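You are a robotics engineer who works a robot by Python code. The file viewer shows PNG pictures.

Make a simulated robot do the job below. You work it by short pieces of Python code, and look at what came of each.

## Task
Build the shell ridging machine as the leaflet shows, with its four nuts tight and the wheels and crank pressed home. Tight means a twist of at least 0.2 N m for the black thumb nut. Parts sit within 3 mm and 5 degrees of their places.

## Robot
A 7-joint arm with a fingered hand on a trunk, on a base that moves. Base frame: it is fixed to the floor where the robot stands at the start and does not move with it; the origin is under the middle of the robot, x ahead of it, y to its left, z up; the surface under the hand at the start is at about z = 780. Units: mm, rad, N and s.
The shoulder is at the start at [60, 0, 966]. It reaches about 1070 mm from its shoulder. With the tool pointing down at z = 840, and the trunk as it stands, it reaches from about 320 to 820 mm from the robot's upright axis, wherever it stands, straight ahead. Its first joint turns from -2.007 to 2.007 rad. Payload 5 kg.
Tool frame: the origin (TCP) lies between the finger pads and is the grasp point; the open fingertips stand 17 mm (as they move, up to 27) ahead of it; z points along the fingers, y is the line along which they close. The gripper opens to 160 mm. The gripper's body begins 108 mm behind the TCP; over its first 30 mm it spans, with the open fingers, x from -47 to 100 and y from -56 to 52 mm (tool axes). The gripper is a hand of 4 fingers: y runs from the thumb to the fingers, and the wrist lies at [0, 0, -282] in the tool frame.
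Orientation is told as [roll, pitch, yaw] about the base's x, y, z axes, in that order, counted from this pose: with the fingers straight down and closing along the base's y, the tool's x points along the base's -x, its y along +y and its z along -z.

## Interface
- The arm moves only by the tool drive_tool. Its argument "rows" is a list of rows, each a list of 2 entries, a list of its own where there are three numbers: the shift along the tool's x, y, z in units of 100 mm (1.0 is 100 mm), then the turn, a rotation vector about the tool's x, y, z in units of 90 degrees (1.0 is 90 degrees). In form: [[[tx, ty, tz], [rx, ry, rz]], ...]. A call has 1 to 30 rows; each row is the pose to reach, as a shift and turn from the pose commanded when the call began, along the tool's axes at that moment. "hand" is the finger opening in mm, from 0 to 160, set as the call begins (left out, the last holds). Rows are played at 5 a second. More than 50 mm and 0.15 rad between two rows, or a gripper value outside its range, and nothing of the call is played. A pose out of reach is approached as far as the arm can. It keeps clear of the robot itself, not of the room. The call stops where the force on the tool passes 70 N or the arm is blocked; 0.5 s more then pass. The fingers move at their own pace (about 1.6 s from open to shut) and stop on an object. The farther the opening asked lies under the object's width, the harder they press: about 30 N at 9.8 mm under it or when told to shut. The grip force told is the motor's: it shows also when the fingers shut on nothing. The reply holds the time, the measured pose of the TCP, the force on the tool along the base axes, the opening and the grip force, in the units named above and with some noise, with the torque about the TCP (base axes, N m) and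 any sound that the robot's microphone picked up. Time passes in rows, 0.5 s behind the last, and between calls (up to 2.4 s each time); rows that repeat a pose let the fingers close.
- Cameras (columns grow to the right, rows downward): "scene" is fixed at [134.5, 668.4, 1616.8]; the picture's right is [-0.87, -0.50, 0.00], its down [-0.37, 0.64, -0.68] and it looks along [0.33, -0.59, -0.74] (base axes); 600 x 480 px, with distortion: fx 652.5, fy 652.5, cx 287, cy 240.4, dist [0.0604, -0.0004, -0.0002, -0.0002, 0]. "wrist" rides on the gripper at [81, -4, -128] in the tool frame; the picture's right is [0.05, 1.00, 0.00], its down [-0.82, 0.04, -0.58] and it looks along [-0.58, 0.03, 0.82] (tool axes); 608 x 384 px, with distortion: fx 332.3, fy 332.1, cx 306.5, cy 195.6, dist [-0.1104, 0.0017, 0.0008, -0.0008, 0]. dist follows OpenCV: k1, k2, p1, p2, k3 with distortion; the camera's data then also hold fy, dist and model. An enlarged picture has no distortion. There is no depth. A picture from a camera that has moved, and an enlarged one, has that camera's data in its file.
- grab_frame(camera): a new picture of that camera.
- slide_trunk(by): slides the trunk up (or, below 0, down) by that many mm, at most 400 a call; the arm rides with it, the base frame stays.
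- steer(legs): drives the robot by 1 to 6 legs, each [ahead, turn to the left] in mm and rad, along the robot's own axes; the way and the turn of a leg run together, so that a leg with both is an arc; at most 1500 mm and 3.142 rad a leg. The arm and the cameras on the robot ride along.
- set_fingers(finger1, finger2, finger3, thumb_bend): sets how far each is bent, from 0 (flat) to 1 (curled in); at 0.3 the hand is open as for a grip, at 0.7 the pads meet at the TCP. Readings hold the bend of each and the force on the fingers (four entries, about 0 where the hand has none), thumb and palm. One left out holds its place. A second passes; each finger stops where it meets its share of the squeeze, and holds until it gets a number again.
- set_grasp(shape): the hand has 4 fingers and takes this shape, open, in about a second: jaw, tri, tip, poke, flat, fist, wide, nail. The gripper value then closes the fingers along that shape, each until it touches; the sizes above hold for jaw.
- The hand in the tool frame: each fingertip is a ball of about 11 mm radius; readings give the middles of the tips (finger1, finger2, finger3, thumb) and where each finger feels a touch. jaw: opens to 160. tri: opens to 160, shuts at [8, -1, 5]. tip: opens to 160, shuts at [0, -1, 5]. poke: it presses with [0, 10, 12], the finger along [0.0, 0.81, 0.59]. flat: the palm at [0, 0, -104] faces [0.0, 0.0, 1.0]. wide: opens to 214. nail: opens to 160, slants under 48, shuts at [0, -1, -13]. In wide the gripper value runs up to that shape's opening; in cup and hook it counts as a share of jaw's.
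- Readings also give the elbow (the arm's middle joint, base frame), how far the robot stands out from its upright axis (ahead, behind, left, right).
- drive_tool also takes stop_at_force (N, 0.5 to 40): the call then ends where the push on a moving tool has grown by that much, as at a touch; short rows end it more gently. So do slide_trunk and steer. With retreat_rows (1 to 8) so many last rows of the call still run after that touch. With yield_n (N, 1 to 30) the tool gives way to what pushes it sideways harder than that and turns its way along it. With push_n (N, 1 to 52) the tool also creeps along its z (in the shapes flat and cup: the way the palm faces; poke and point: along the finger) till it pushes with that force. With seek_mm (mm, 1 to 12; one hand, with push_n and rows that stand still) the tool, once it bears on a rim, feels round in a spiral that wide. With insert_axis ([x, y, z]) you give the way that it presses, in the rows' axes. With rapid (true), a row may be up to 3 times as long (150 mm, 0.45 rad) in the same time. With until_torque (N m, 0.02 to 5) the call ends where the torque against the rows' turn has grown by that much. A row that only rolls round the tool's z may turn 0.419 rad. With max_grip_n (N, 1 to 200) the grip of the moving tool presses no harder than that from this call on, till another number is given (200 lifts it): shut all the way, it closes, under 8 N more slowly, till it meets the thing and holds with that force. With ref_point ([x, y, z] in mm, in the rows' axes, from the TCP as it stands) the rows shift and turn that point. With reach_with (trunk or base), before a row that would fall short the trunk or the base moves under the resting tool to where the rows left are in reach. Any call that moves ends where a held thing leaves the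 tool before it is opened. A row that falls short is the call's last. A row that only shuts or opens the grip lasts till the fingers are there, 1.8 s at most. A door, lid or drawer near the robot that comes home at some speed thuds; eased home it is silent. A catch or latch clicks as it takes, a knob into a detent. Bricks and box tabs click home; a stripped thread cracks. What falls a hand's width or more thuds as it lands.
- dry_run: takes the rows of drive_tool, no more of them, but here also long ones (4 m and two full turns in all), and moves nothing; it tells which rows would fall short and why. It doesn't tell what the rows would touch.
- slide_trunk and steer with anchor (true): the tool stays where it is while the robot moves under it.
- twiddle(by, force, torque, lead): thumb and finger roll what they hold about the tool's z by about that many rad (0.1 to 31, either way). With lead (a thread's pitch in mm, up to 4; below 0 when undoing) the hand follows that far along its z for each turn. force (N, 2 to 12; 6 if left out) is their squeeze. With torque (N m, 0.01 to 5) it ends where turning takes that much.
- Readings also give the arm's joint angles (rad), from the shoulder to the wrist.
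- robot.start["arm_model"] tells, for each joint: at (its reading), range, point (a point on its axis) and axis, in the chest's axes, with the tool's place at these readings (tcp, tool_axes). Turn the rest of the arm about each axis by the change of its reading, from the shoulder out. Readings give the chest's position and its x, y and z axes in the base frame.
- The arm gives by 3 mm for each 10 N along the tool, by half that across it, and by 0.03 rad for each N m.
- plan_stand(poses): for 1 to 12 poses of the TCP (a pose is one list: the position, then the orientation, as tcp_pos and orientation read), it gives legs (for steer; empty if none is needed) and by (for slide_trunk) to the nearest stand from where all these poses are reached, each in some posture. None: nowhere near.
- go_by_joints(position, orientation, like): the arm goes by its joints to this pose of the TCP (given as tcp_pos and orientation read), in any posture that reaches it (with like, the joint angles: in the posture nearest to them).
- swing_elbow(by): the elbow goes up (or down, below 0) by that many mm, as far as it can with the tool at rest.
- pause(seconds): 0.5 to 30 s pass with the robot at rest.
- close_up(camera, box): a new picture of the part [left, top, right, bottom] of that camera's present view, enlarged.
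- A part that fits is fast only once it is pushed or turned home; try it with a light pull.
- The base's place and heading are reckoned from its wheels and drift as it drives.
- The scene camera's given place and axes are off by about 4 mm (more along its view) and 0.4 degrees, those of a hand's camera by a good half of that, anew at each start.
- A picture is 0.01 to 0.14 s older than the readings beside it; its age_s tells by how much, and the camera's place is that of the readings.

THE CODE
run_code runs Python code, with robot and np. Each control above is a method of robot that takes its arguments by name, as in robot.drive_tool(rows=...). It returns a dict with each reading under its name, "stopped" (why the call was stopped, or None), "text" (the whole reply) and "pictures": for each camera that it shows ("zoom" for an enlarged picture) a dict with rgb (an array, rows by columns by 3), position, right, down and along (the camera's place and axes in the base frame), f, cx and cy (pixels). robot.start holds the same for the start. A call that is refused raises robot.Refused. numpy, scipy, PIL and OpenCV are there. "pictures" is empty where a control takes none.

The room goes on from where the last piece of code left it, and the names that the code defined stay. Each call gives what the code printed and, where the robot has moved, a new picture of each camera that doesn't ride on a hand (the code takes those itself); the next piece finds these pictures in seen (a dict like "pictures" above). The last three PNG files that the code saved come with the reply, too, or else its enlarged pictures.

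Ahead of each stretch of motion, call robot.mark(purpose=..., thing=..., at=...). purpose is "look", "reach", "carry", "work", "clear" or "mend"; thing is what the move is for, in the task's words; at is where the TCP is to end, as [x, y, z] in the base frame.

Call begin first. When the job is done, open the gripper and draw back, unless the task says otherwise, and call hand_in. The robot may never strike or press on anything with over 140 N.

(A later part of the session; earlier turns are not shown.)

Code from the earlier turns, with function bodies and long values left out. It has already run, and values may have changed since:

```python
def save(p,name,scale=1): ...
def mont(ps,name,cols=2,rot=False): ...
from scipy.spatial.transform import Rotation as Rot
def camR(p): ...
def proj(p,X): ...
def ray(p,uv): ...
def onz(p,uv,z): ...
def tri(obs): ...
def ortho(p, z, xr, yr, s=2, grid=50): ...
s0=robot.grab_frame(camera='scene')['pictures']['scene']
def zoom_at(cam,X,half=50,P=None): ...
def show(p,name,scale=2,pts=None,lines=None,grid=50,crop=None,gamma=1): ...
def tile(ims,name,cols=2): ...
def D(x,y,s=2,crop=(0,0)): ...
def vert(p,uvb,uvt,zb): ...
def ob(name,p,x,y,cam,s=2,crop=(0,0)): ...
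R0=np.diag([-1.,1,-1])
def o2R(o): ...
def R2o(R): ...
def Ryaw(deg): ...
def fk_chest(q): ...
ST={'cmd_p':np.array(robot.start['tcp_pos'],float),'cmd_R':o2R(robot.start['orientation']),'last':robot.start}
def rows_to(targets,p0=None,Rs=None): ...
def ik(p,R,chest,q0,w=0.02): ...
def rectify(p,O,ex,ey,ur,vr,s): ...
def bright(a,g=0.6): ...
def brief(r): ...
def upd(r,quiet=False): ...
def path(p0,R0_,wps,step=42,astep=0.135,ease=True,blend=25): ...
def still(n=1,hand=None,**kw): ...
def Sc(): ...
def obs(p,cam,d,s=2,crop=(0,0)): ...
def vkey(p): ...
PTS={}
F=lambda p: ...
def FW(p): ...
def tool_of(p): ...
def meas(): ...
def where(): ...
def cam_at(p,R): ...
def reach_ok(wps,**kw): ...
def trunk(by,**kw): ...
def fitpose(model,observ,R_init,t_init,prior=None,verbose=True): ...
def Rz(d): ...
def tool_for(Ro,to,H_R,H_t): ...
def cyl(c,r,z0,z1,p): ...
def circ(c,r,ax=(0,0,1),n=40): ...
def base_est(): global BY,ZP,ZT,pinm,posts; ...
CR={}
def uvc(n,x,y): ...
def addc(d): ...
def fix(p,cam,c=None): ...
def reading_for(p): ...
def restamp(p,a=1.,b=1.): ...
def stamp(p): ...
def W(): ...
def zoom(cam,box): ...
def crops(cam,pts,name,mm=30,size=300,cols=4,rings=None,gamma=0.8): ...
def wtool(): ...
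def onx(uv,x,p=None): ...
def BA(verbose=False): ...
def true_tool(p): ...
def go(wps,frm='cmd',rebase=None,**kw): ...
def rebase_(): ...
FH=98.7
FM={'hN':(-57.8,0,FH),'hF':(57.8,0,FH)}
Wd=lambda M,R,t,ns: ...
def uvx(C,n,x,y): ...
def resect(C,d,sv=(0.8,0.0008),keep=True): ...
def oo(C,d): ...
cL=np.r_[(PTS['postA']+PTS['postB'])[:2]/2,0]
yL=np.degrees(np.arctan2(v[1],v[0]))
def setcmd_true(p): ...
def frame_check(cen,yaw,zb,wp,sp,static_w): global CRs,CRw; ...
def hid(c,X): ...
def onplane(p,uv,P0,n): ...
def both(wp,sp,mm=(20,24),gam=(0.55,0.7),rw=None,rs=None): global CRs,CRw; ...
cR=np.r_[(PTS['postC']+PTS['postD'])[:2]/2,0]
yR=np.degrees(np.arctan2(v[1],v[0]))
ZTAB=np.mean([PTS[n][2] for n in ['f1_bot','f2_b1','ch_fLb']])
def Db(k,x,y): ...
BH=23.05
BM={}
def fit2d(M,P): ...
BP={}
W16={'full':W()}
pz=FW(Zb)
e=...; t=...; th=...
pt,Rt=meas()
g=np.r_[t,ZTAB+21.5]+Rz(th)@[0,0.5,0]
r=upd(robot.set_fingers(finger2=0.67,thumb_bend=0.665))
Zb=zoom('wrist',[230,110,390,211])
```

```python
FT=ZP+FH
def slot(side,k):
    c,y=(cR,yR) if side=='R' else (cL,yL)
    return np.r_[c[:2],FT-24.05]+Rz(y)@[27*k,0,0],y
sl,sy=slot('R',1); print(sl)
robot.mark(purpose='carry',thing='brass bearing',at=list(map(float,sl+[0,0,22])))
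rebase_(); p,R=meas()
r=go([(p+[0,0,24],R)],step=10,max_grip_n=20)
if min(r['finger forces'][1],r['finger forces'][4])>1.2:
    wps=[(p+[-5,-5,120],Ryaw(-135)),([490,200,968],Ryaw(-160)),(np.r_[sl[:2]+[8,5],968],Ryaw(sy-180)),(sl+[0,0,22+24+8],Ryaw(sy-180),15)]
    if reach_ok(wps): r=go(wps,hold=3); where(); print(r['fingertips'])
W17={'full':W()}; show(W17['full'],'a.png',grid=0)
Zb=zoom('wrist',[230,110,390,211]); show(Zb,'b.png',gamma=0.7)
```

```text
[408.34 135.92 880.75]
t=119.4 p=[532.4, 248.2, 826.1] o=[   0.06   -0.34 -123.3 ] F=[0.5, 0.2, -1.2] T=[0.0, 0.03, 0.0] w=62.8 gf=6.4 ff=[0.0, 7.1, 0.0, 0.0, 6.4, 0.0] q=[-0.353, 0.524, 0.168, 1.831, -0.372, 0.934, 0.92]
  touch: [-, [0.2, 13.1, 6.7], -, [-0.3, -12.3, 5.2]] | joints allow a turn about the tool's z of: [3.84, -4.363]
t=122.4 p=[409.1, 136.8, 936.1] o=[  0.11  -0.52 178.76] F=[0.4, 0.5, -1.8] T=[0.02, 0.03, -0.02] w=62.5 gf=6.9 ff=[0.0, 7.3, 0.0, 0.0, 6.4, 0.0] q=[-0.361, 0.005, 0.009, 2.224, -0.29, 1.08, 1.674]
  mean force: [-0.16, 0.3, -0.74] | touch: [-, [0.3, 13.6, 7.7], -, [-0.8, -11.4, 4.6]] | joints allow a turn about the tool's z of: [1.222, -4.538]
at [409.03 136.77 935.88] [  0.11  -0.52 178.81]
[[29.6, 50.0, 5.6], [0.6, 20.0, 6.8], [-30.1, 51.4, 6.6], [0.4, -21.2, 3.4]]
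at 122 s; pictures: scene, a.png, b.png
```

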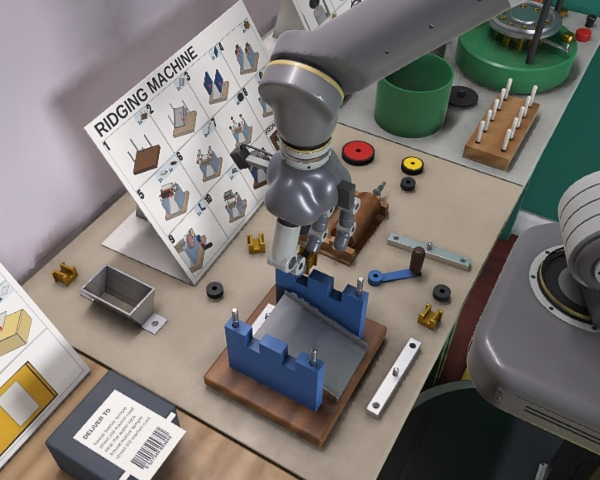

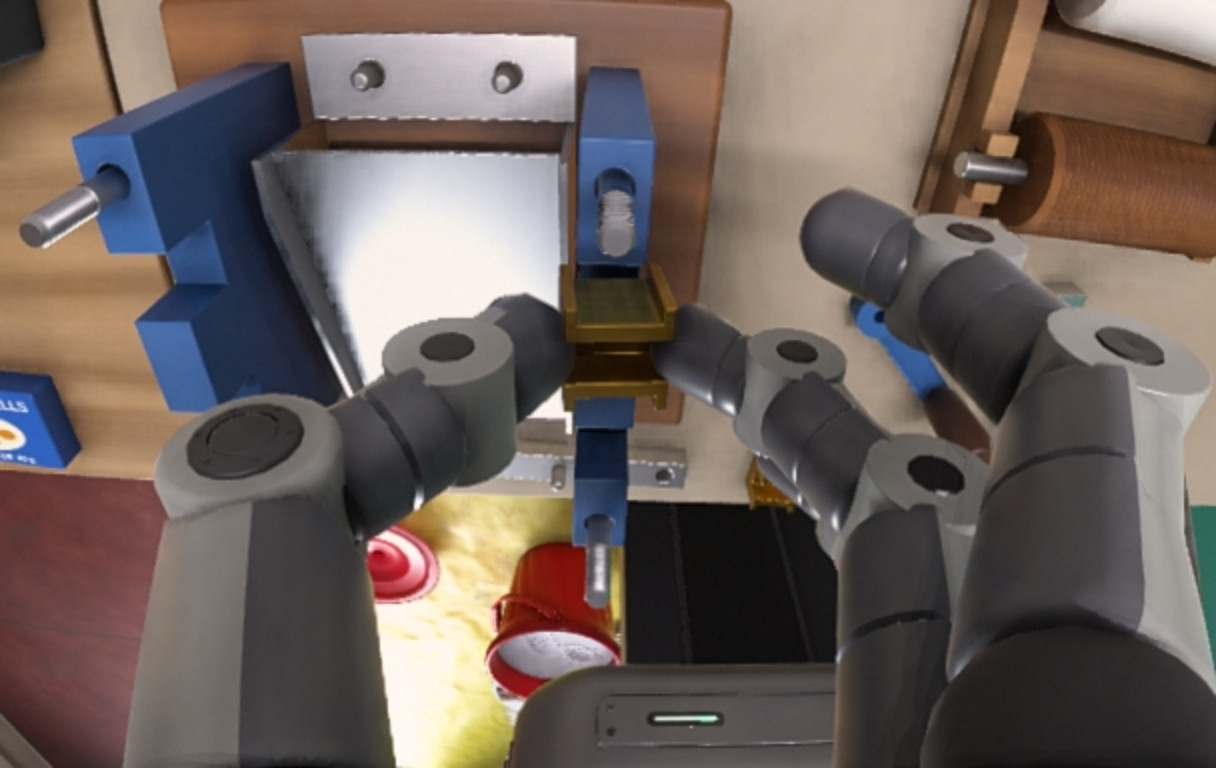

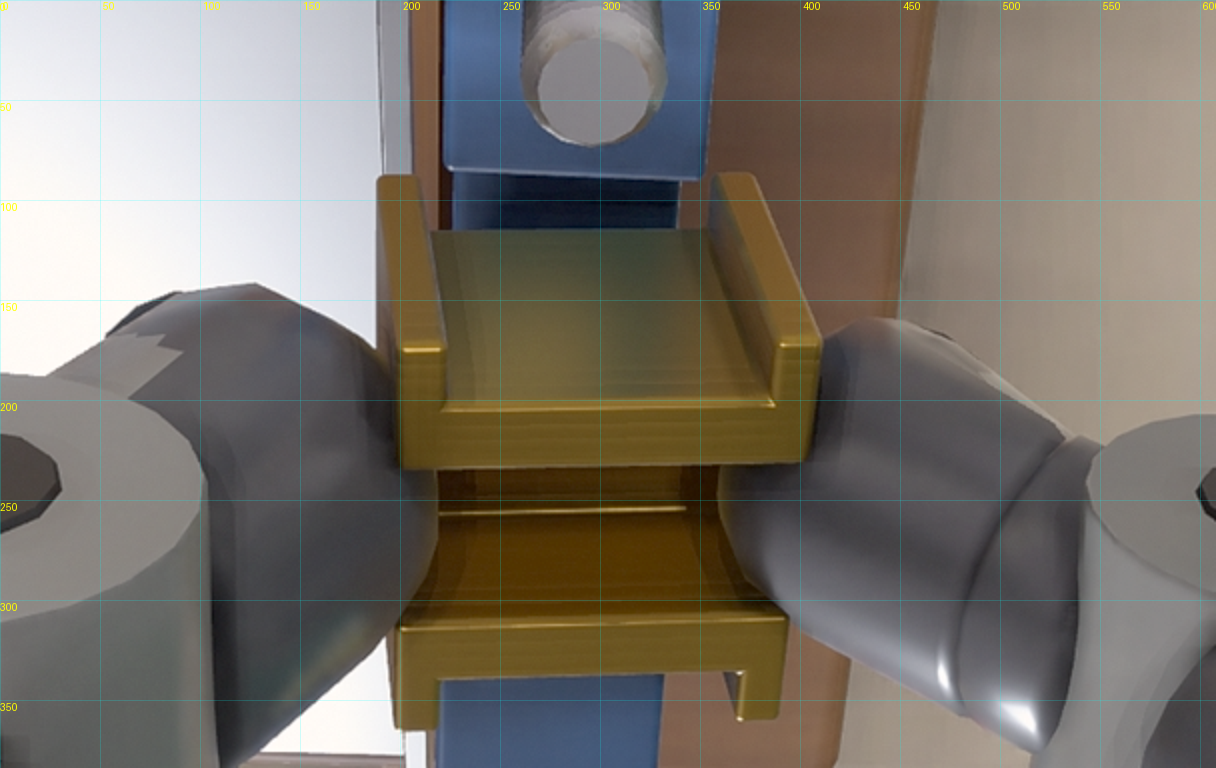

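```python
for k in list(BM):
    if k.endswith('i'): BM[k+'b']=(*BM[k][:2],0)
pt,Rt=meas()
ob_=[(FW(Zb),n,np.array(D(*xy))) for n,xy in {'nl':(399,349),'nlb':(376,176),'fl':(824,343),'flb':(754,172),'nr':(394,730),'fr':(779,718),'snl':(403,470),'sfl':(805,461),'snr':(399,628),'sfr':(788,617)}.items()]
Rb_,tb_=fitpose(BM,ob_,Rz(179),pt-[0,0,22])
def bwire(R,t):
    o=['nl','snl','sfl','fl','fli','flw','nlw','nli','nl']; o2=[n.replace('l','r',1) if n[0]!='s' else n[:2]+'r' for n in o]
    L=[[BM[n] for n in o],[BM[n] for n in o2]]+[[BM[a],BM[a+'b']] for a in ['nl','nr','fl','fr','snl','snr','sfl','sfr']]+[[BM['nlb'],BM['nrb']],[BM['flb'],BM['frb']],[BM['snlb'],BM['snrb']],[BM['sflb'],BM['sfrb']]]
    return [np.array(l)@R.T+t for l in L]
def fwire(R,t):
    L=[[FM[a+'L'],FM[b+'L'],FM[b+'R'],FM[a+'R'],FM[a+'L']] for a,b in [('e0','s1'),('s2','s3'),('s4','e1')]]
    L+=[[FM[a+s],FM[a+s+'b'],FM[b+s+'b'],FM[b+s]] for a,b in [('s1','s2'),('s3','s4'),('e0','e1')] for s in 'LR']
    return [np.array(l)@R.T+t for l in L]
Zs=zoom_at('scene',tb_+[0,0,5],50,F(s0))
show(F(Zs),'a.png',4,crop=[150,120,450,360],lines=bwire(Rb_,tb_)+fwire(Rz(yR),np.r_[cR[:2],ZP]),grid=25,gamma=0.7)
wp={n:PTS[n] for n in ['postA','postD','postC']}; wp.update(Wd(FM,Rz(yR),np.r_[cR[:2],ZP],['s4L','s4R','e1L','e1R','e0L']))
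crops('wrist',wp,'b.png',mm=14,gamma=0.65); CRw=dict(CR)
```

```text
t [409.38 137.89 915.22] rpy [ -6.74   0.22 178.66] res mm [ 0.11 -0.01  0.16 -0.14 -0.14 -0.03 -0.14 -0.02  0.23  0.14 -0.17  0.07 -0.19 -0.02  0.14  0.01 -0.03  0.02  0.04 -0.  ]
at 122 s; pictures: a.png, b.png
```

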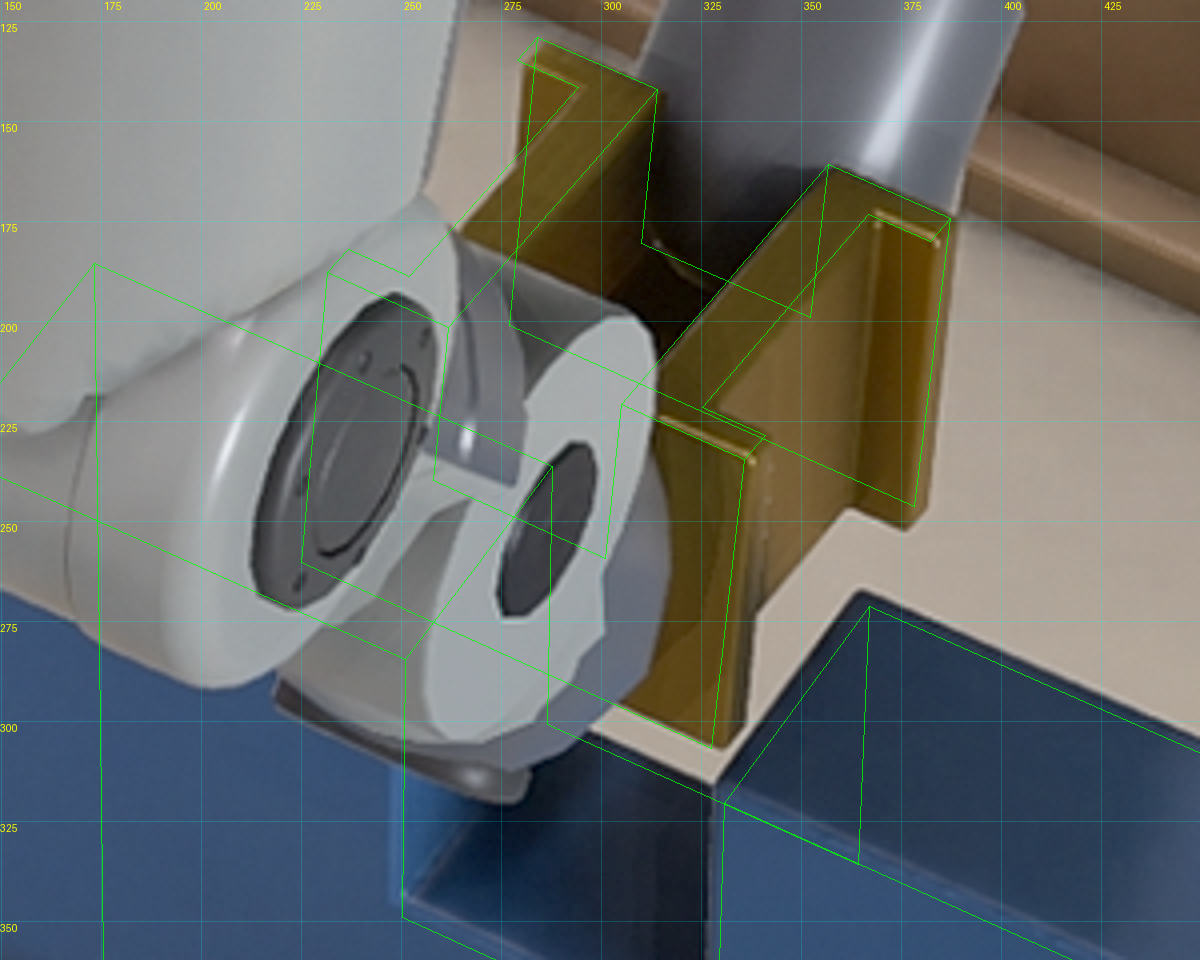

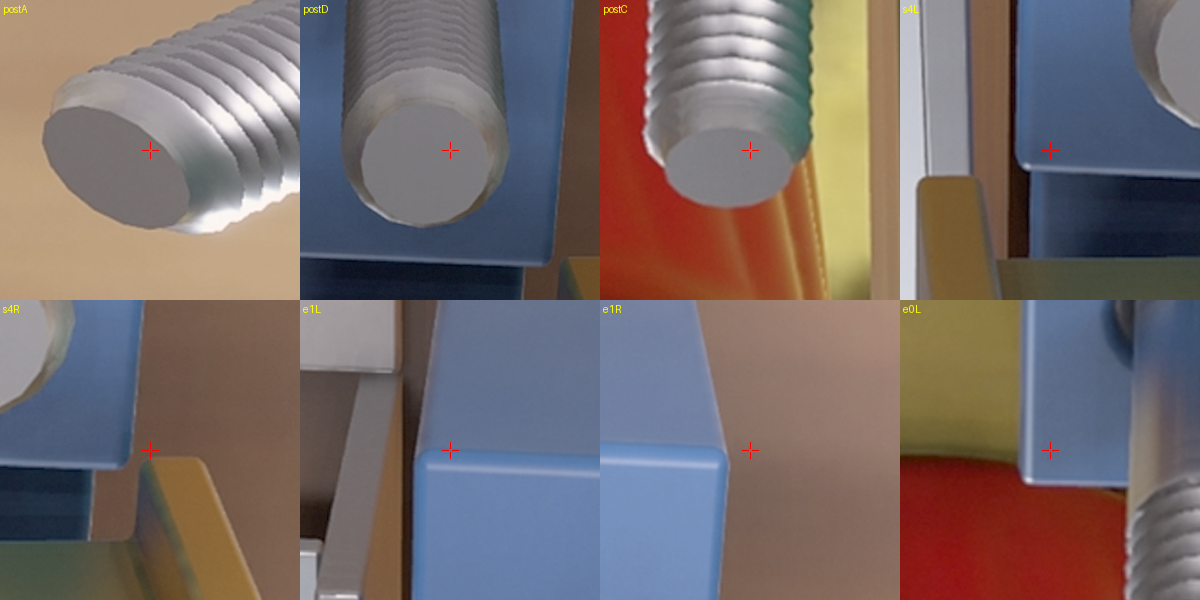

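```python
resect(CRw,{'postA':(116,167),'postD':(425,164),'postC':(728,167)})
Ds=lambda x,y:np.array(D(x,y,4,(150,120)))
of_=oo(CRw,{'s4L':(1017,170),'s4R':(129,469),'e1L':(417,456),'e1R':(728,460),'e0L':(1020,486)})+[(F(Zs),'s3L',Ds(714,785)),(F(Zs),'s3R',Ds(861,589)),(F(Zs),'s4Lb',Ds(390,897))]
RfR,tfR=fitpose(FM,of_,Rz(yR),np.r_[cR[:2],ZP],prior=[1,1,2,0.005,0.002,0.01])
ob_=[(FW(Zb),n,uv) for _,n,uv in ob_]+[(F(Zs),'nr',Ds(751,464)),(F(Zs),'nrb',Ds(726,750)),(F(Zs),'fr',Ds(957,217)),(F(Zs),'frb',Ds(925,510)),(F(Zs),'sfr',Ds(833,162))]
Rb_,tb_=fitpose(BM,ob_,Rz(179),tb_)
pt,Rt=true_tool(Zb); H_R,H_t=Rt.T@Rb_,Rt.T@(tb_-pt); print(H_t,np.degrees(Rot.from_matrix(H_R@R0).as_euler('xyz')))
sl=RfR@[27,0,FH-24.05]+tfR; sy=np.degrees(Rot.from_matrix(RfR).as_euler('xyz')[2]); print(sl,sy)
pT,RT=tool_for(Rz(sy+180),sl+[0,0,24.05+2],H_R,H_t); print(pT,np.degrees(R2o(RT)),'now',pt,np.degrees(R2o(Rt)))
setcmd_true(Zb)
r=go([(pT,RT)],step=5,astep=0.05,hold=3,rebase=False); where()
def bcheck(Rg,tg,Rf,tf,wnames,snames,statics):
    wp=Wd(BM,Rg,tg,wnames); wp.update({n:PTS[n] for n in statics})
    both(wp,Wd(BM,Rg,tg,snames),mm=(14,20),gam=(0.7,0.7))
Rg,tg=Rz(sy+180),sl+[0,0,26.05]
bcheck(Rg,tg,RfR,tfR,['nl','fl','nlb','flb','nr','fr'],['nr','nrb','fr','frb'],['postD','postA'])
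```

```text
view [ 1.09 -0.77  0.39] [ 0.   -0.01 -0.03] res [ 0.07 -0.12  0.05  0.02 -0.07  0.09]
t [382.01 136.71 807.73] rpy [ 0.02 -0.04 -1.18] res mm [ 0.13 -0.11 -0.22 -0.06  0.15  0.15 -0.14 -0.04 -0.04 -0.01  0.03 -0.08 -0.09 -0.1   0.15  0.07]
t [409.32 136.68 913.86] rpy [ -6.46  -0.12 178.83] res mm [ 0.09 -0.04  0.26  0.02 -0.26 -0.06 -0.15  0.12  0.29  0.08 -0.19  0.04 -0.18 -0.06  0.05 -0.03  0.01 -0.04 -0.   -0.04  0.1  -0.17 -0.19 -0.03 -0.    0.08
 -0.06 -0.25  0.14  0.23]
[ 0.05 -1.07 21.26] [ 6.6   0.41 -0.04]
[408.95 136.12 882.4 ] -1.183366278933015
[409.08 137.5  929.69] [  6.6   -0.4  178.73] now [409.44 135.66 935.12] [  0.14  -0.53 178.79]
t=123.7 p=[409.7, 138.0, 929.6] o=[  6.76  -0.23 178.59] F=[-0.2, 0.9, -1.2] T=[0.01, 0.03, 0.02] w=62.5 gf=6.7 ff=[0.0, 7.1, 0.0, 0.1, 6.5, 0.0] q=[-0.405, 0.047, 0.047, 2.196, -0.431, 1.122, 1.817]
  mean force: [0.28, 0.09, -0.74] | touch: [-, [-0.3, 13.1, 6.8], -, [0.1, -11.4, 5.5]] | joints allow a turn about the tool's z of: [1.047, -4.712]
at [409.29 137.99 929.54] [  6.72  -0.29 178.64]
at 124 s; pictures: scene, c.png
```

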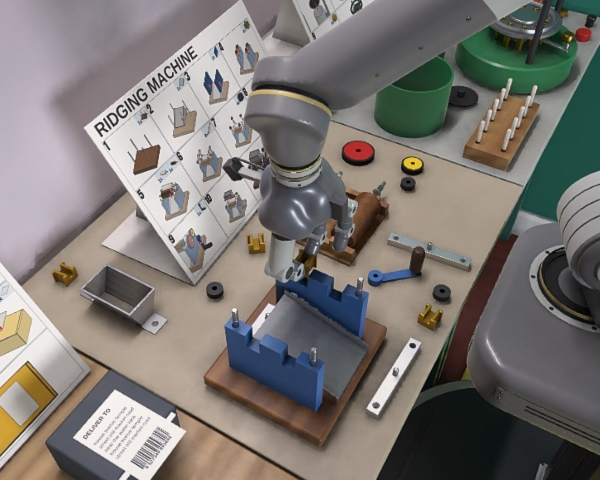

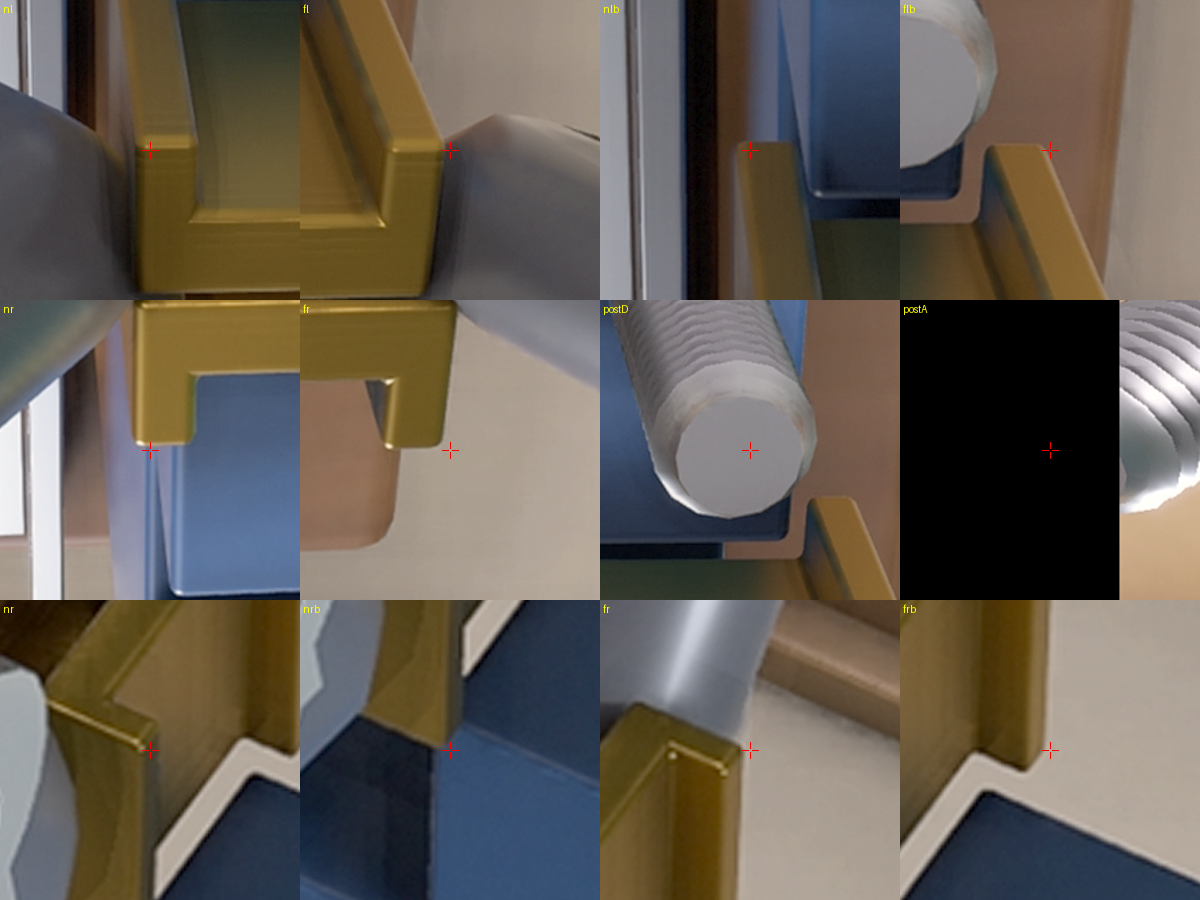

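```python
FT=906.4
ST['cmd_p']=pT.copy(); ST['cmd_R']=RT.copy()
r=go([(pT+[-0.5,-0.1,-1],RT,1),(pT+[-0.5,-0.1,-28],RT,3)],ease=False,stop_at_force=3); where(); print('seat at',pT[2]-26.05)
Zb=zoom('wrist',[230,110,390,211]); show(Zb,'b.png',gamma=0.7)
```

```text
t=126.7 p=[408.3, 136.5, 904.0] o=[  6.76  -0.23 178.65] F=[0.0, 0.0, -0.9] T=[0.02, 0.0, -0.02] w=62.5 gf=7.1 ff=[0.0, 8.1, 0.0, 0.1, 7.2, 0.1] q=[-0.405, 0.086, 0.047, 2.229, -0.414, 1.038, 1.855]
  STOPPED: stopped in row 11: the force on the tool changed by as much as was asked; the commanded pose now lies on the row's line, as far along as the tool got
  touch: [-, [-0.3, 13.2, 7.4], -, [0.3, -11.7, 4.8]] | joints allow a turn about the tool's z of: [1.047, -4.887] | stopped in row 11: the force on the tool changed by as much as was asked; the commanded pose now lies on the row's line, as far along as the tool got
at [408.39 136.76 904.02] [  6.66  -0.21 178.72]
seat at 903.6378016723365
at 127 s; pictures: scene, b.png
```

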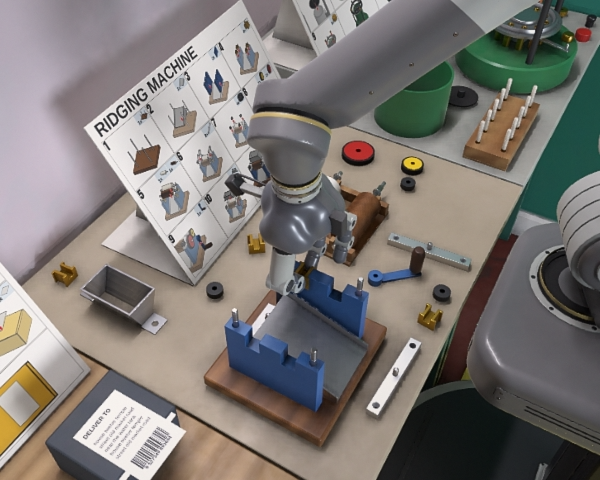

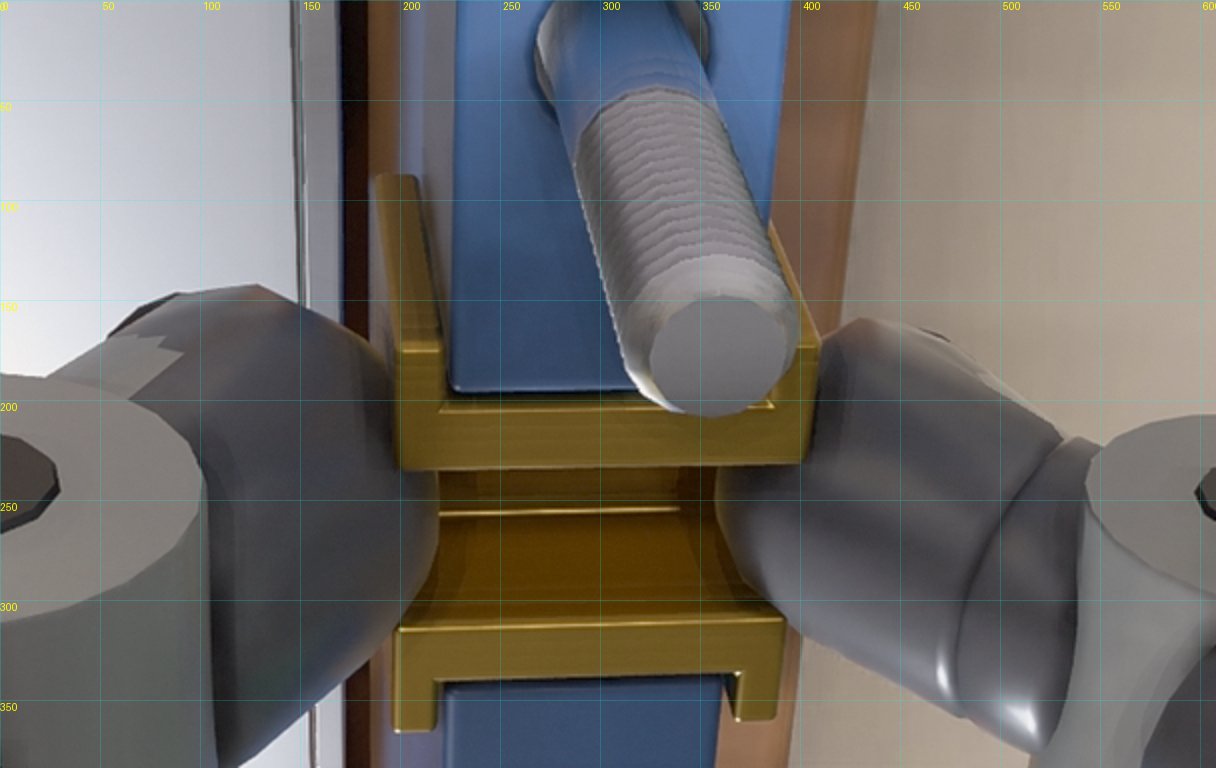

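```python
robot.mark(purpose='clear',thing='brass bearing',at=[409,137,965])
r=upd(robot.set_fingers(finger2=0.615,thumb_bend=0.615)); print(r['fingertips']); rebase_(); p,R=meas()
go([(p+[0,0,20],R,14),([412,135,966],Ryaw(-181))],quiet=True)
b,th=BP['b2']; th+=180
robot.mark(purpose='reach',thing='brass bearing',at=[b[0],b[1],ZTAB+22])
wps=[([470,95,968],Ryaw(-90)),([535,50,945],Ryaw(0)),([b[0],b[1],880],Ryaw(th)),(b+[0,0,62],Ryaw(th),25)]
def split_go(wps,**kw):
    if reach_ok(wps): return go(wps,**kw)
r=split_go(wps,astep=0.145,hold=2); where()
wp=Wd(BM,Rz(th),b,['nl','nr','fl','fr']); wp.update({n:PTS[n] for n in ['nutA','L_g2']})
crops('wrist',wp,'a.png',mm=16,gamma=0.7); CRw=dict(CR)
W18={'full':W()}; show(W18['full'],'b.png',1,grid=0)
```

```text
t=127.8 p=[408.2, 136.9, 904.0] o=[  6.76  -0.23 178.65] F=[0.3, -0.2, -0.4] T=[0.03, 0.03, -0.01] w=71.6 gf=0.1 ff=[0.0, 0.0, 0.0, 0.0, 0.0, 0.1] q=[-0.405, 0.086, 0.049, 2.229, -0.414, 1.038, 1.857]
  mean force: [-0.11, 0.22, -0.29]
[[29.6, 50.0, 5.6], [0.1, 28.1, 5.1], [-30.1, 51.4, 6.6], [0.2, -31.3, 4.0]]
t=135.7 p=[552.7, 38.7, 844.6] o=[ 0.4   0.   37.13] F=[0.5, -0.5, 0.6] T=[0.04, -0.02, -0.01] w=71.8 gf=0.2 ff=[0.0, 0.0, 0.0, 0.0, 0.0, 0.0] q=[0.038, 0.41, 0.14, 1.957, -0.314, 0.911, -2.318]
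  joints allow a turn about the tool's z of: [6.283, -1.222]
t=136.0 p=[552.5, 38.5, 844.8] o=[ 0.4   0.   37.13] F=[0.7, 0.3, 0.3] T=[-0.01, -0.01, 0.0] w=71.8 gf=0.1 ff=[0.0, 0.0, 0.0, 0.0, 0.1, 0.0] q=[0.038, 0.41, 0.14, 1.958, -0.314, 0.911, -2.32]
  mean force: [0.23, 0.14, -0.08] | joints allow a turn about the tool's z of: [6.283, -1.222]
at [552.27  38.69 844.6 ] [ 0.44  0.03 37.24]
at 136 s; pictures: scene, a.png, b.png
```

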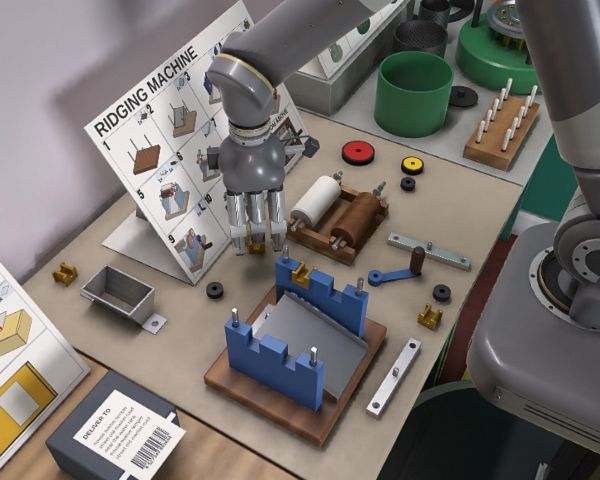

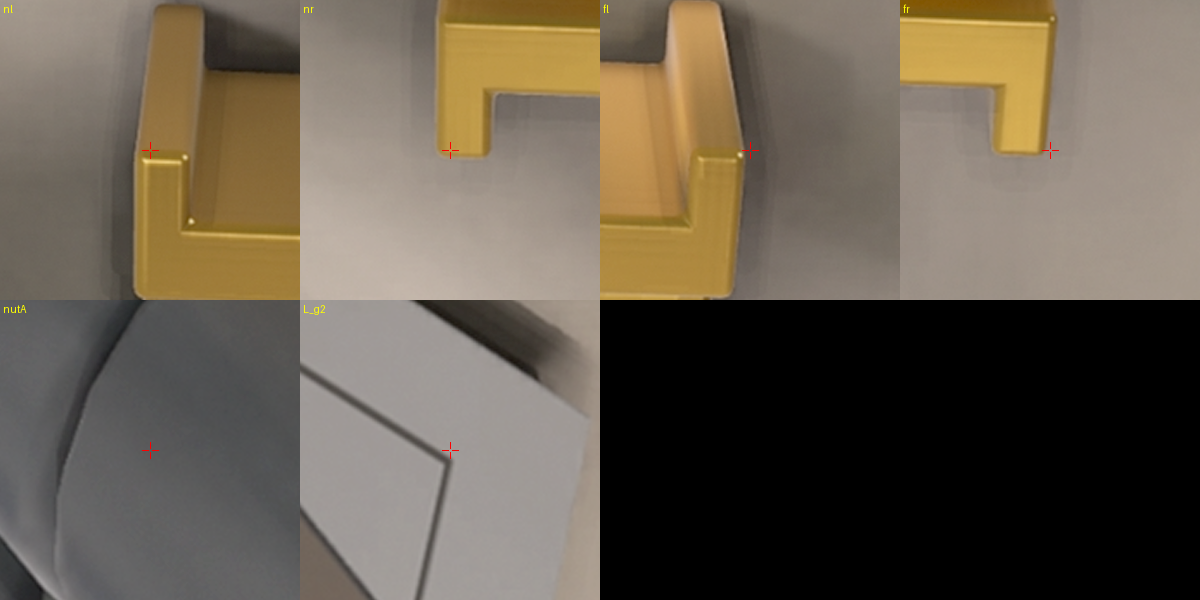

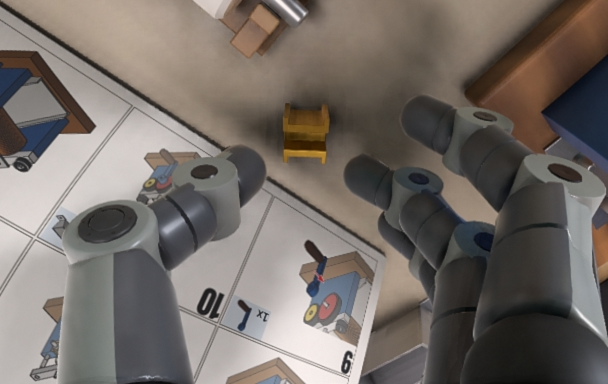

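```python
def pick_bearing(b,th,lean=None):
    g=np.r_[b[:2],ZTAB+21.5]+Rz(th)@[0,-0.3,0]
    r=go([(g,Ryaw(th),5)],ease=False,stop_at_force=4,hold=1,max_grip_n=18); where()
    if r['stopped']: return False
    r=upd(robot.set_fingers(finger2=0.67,thumb_bend=0.665)); print(r['fingertips'])
    return min(r['finger forces'][1],r['finger forces'][4])>1.5
rebase_()
b=b+Rz(th)@[0.1,-0.5,0]
if pick_bearing(b,th):
    sl,sy=slot('L',1); sl=sl+[0.5,0,0]
    robot.mark(purpose='carry',thing='brass bearing',at=list(map(float,sl+[0,0,21.5])))
    rebase_(); p,R=meas()
    wps=[(p+[0,0,20],R,12),(p+[-10,20,130],Ryaw(25)),([480,200,968],Ryaw(5)),(np.r_[sl[:2]+[8,-8],968],Ryaw(sy)),(sl+[0,0,21.5+24+7],Ryaw(sy),15)]
    r=split_go(wps,hold=3); where(); print(r['fingertips'])
Zb=zoom('wrist',[230,110,390,211]); show(Zb,'b.png',gamma=0.7)
wp={n:PTS[n] for n in ['postA','postB','postC']}; wp.update(Wd(FM,Rz(yL),np.r_[cL[:2],FT-FH],['e0L','e0R','s1R','e1L','e1R']))
crops('wrist',wp,'a.png',mm=14,gamma=0.65); CRw=dict(CR)
```

```text
t=138.4 p=[552.6, 38.7, 801.4] o=[ 0.    0.06 37.18] F=[-0.1, 0.4, 0.1] T=[-0.01, -0.03, -0.02] w=71.8 gf=0.1 ff=[0.0, 0.1, 0.0, 0.0, 0.0, 0.0] q=[0.002, 0.482, 0.101, 1.977, -0.286, 0.798, -2.278]
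  joints allow a turn about the tool's z of: [6.283, -1.222]
at [552.81  38.77 801.59] [ 0.02  0.05 37.27]
t=139.6 p=[552.4, 39.0, 801.9] o=[ 0.    0.06 37.18] F=[-1.4, 1.1, 0.9] T=[0.04, -0.01, -0.04] w=63.2 gf=5.3 ff=[0.1, 5.3, 0.0, 0.0, 4.6, 0.0] q=[0.002, 0.482, 0.101, 1.977, -0.286, 0.798, -2.279]
  mean force: [0.09, -0.05, 0.27] | touch: [-, [0.1, 13.3, 11.1], -, [0.2, -10.9, 5.3]]
[[29.6, 50.0, 5.6], [-0.1, 19.8, 6.4], [-29.4, 50.8, 6.9], [-0.3, -22.0, 3.4]]
t=143.8 p=[409.3, 263.8, 933.8] o=[-0.06 -0.29 -1.2 ] F=[-0.9, 0.6, -0.4] T=[0.01, 0.01, 0.0] w=62.2 gf=5.8 ff=[0.0, 5.7, 0.1, 0.0, 5.4, 0.1] q=[-0.415, 0.155, 0.253, 2.054, -0.349, 1.094, -1.147]
  mean force: [-0.13, 0.23, -1.22] | touch: [-, [0.3, 14.2, 9.3], -, [-0.3, -10.7, 5.1]] | joints allow a turn about the tool's z of: [4.189, -1.92]
at [409.69 264.   933.75] [-0.04 -0.26 -1.12]
[[29.6, 50.0, 5.6], [-0.1, 21.3, 8.0], [-29.4, 50.8, 6.9], [-0.3, -20.7, 3.9]]
at 144 s; pictures: scene, b.png, a.png
```

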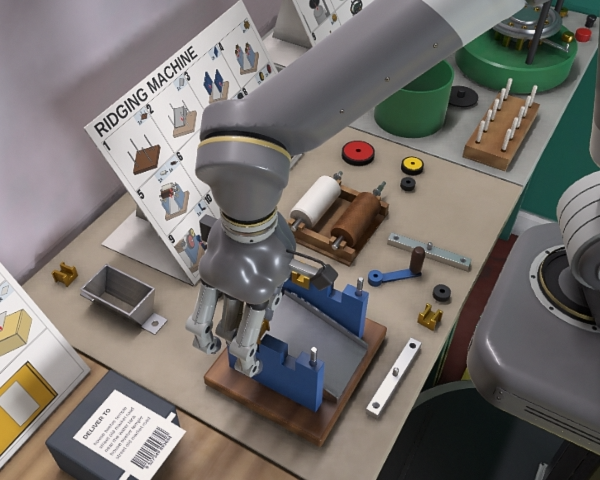

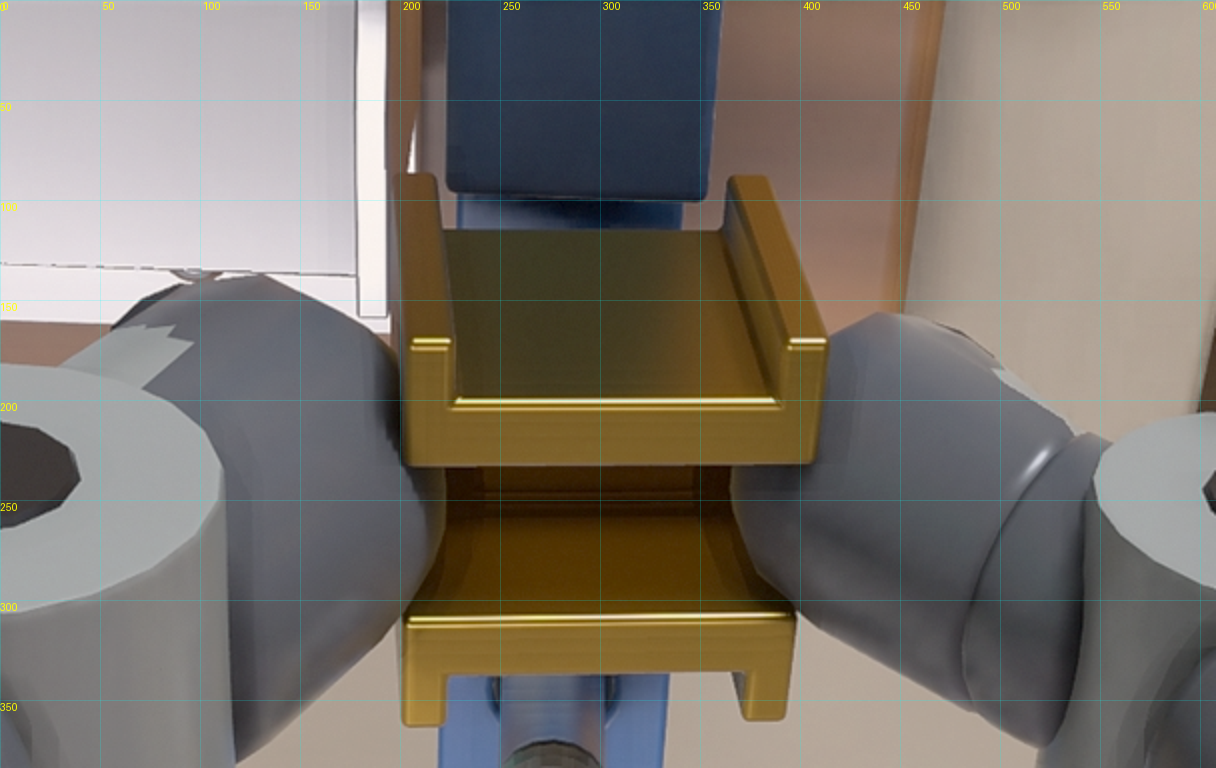

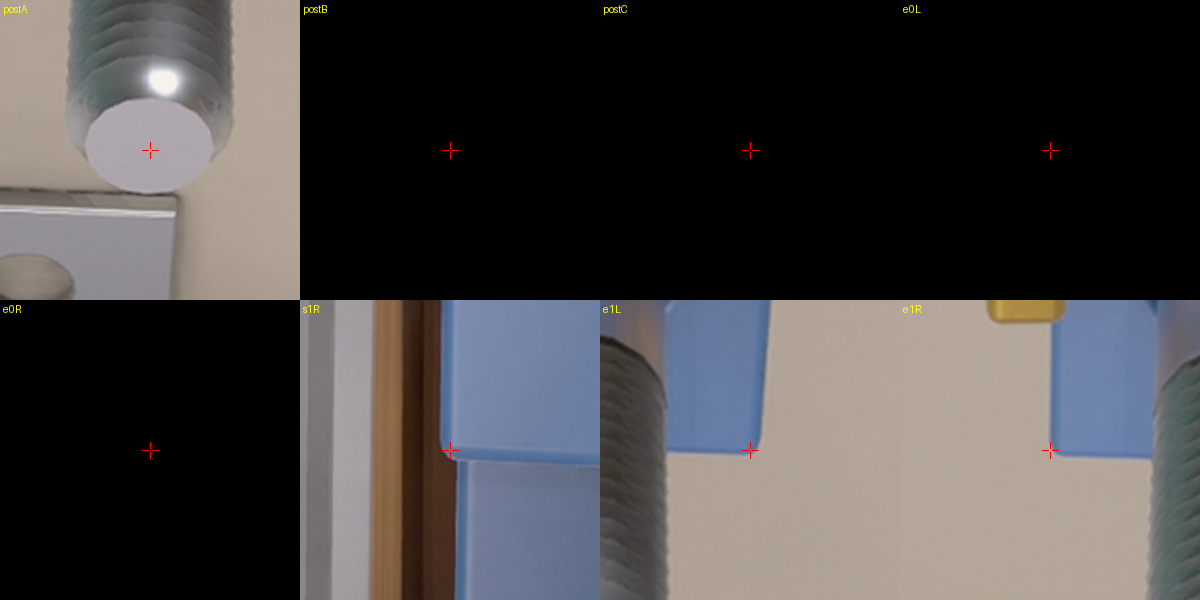

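```python
BM5={k:np.array(v)*1.005 for k,v in BM.items()}
def seat_bearing(Zb,picks,Rf,tf,k,flip,dry=False):
    pt,Rt=true_tool(Zb); sy=np.degrees(Rot.from_matrix(Rf).as_euler('xyz')[2])+(180 if flip else 0)
    Rb_,tb_=fitpose(BM5,[(FW(Zb),n,np.array(D(*xy))) for n,xy in picks.items()],Rz(sy),pt-[0,0,22]); tb_=tb_+Rb_@[0,0,0.08]
    H_R,H_t=Rt.T@Rb_,Rt.T@(tb_-pt); print('in hand',H_t,np.degrees(Rot.from_matrix(H_R@R0).as_euler('xyz')))
    sl=Rf@[27*k,0,FH-24.05]+tf
    pT,RT=tool_for(Rz(sy),sl+[0,0,24.05+2],H_R,H_t); print('target',pT,np.degrees(R2o(RT)),'now',pt,np.degrees(R2o(Rt)))
    setcmd_true(Zb)
    go([(pT,RT)],step=5,astep=0.05,hold=2,rebase=False,quiet=True); p1,R1=where()
    # the reading's own offset at this spot is taken from the fitted view
    off=tool_of(Zb)[0]-pt; e=(p1-off)-pT; print('left over',e)
    ST['cmd_p']=pT.copy(); ST['cmd_R']=RT.copy(); c=-np.r_[e[:2],0]*0.7
    r=go([(pT+c+[0,0,-1],RT,1),(pT+c+[0,0,-28.5],RT,3)],ease=False,stop_at_force=3); p2,_=where(); print('over the seat by',(p2-off)[2]-(pT[2]-26.05))
    return r
resect(CRw,{'postA':(149,146)})
of_=oo(CRw,{'s1R':(441,460),'e1L':(758,455),'e1R':(1051,457)})+[(FW(Zb),'s3R',np.array(D(447,193))),(FW(Zb),'s3L',np.array(D(707,202)))]
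RfL,tfL=fitpose(FM,of_,Rz(yL),np.r_[cL[:2],FT-FH],prior=[1,1,0.3,0.003,0.001,0.01])
r=seat_bearing(Zb,{'nl':(407,345),'nlb':(394,174),'fl':(831,345),'flb':(766,176),'nr':(401,727),'fr':(786,721),'snl':(407,466),'sfl':(814,463),'snr':(403,623),'sfr':(796,617)},RfL,tfL,1,False)
Zb2=zoom('wrist',[230,110,390,211]); show(Zb2,'b.png',1,gamma=0.7)
```

```text
view [ 0.04  0.17 -0.02] [ 0. -0.  0.] res [0.   0.01]
t [384.34 264.08 807.81] rpy [-0.   -0.   -0.78] res mm [ 0.09 -0.05 -0.12 -0.    0.22 -0.02  0.05  0.   -0.26  0.05]
t [410.03 263.85 912.12] rpy [-5.47  0.09 -1.3 ] res mm [ 0.06 -0.04 -0.01 -0.08 -0.13 -0.08  0.05 -0.07  0.17  0.09 -0.21  0.04 -0.02 -0.04  0.02 -0.02  0.11  0.08 -0.04  0.12]
in hand [-0.12 -0.17 21.67] [5.43 0.35 0.18]
target [411.06 261.85 930.1 ] [ 5.43 -0.37 -0.63] now [409.81 264.05 933.87] [-0.04 -0.26 -1.12]
at [412.07 261.95 929.74] [ 4.98 -0.4  -0.82]
left over [ 1.14  0.15 -0.25]
t=147.6 p=[411.4, 261.6, 904.9] o=[ 4.81 -0.4  -0.8 ] F=[-1.7, 1.9, 1.2] T=[0.01, 0.0, 0.02] w=63.8 gf=4.0 ff=[0.0, 5.4, 0.0, 0.1, 2.8, 0.0] q=[-0.367, 0.164, 0.25, 2.131, -0.209, 0.927, -1.213]
  STOPPED: stopped in row 11: the force on the tool changed by as much as was asked; the commanded pose now lies on the row's line, as far along as the tool got
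  touch: [-, [-0.2, 12.4, 7.8], -, [-0.6, -12.1, 7.8]] | joints allow a turn about the tool's z of: [4.363, -1.92] | stopped in row 11: the force on the tool changed by as much as was asked; the commanded pose now lies on the row's line, as far along as the tool got
at [411.52 262.2  904.92] [ 4.91 -0.42 -0.81]
over the seat by 0.9850076660145533
at 148 s; pictures: scene, b.png
```

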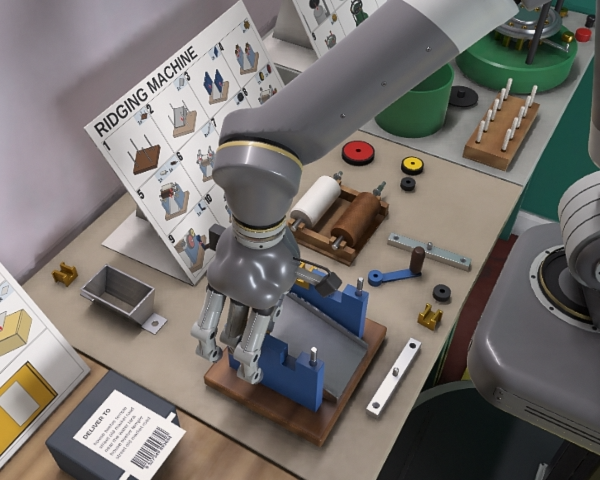

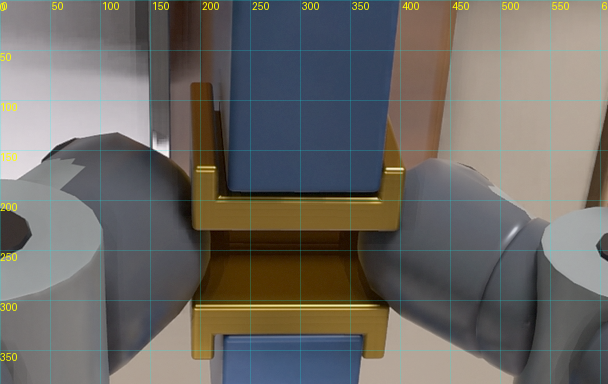

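```python
robot.mark(purpose='clear',thing='brass bearing',at=[412,263,965])
r=upd(robot.set_fingers(finger2=0.615,thumb_bend=0.615),True); rebase_(); p,R=meas()
b,th=BP['b4']; R4=o2R(np.radians([0,-8,th+90]))
go([(p+[0,0,20],R,14),([414,263,966],Ryaw(0))],quiet=True)
robot.mark(purpose='reach',thing='brass bearing',at=[b[0],b[1],ZTAB+23])
wps=[([560,262,960],R4),([735,256,895],R4),([770,251,858],R4,25)]
r=split_go(wps,hold=2); where()
wp=Wd(BM,Rz(th),b,['nl','nr','fl','fr'])
crops('wrist',wp,'a.png',mm=16,gamma=0.7); CRw=dict(CR)
W19={'full':W()}; show(W19['full'],'b.png',2,grid=0,gamma=0.8)
```

```text
t=152.9 p=[770.2, 250.0, 859.4] o=[ 0.23 -7.96  3.04] F=[-0.3, 0.1, -0.5] T=[-0.02, 0.01, 0.01] w=71.7 gf=0.0 ff=[0.1, 0.0, 0.1, 0.0, 0.0, 0.0] q=[-0.279, 0.934, 0.159, 1.0, -0.546, 1.279, -1.538]
  mean force: [-0.09, -0.25, -0.15] | joints allow a turn about the tool's z of: [5.236, -1.571]
at [770.03 250.65 859.3 ] [ 0.24 -7.95  3.12]
at 153 s; pictures: scene, a.png, b.png
```

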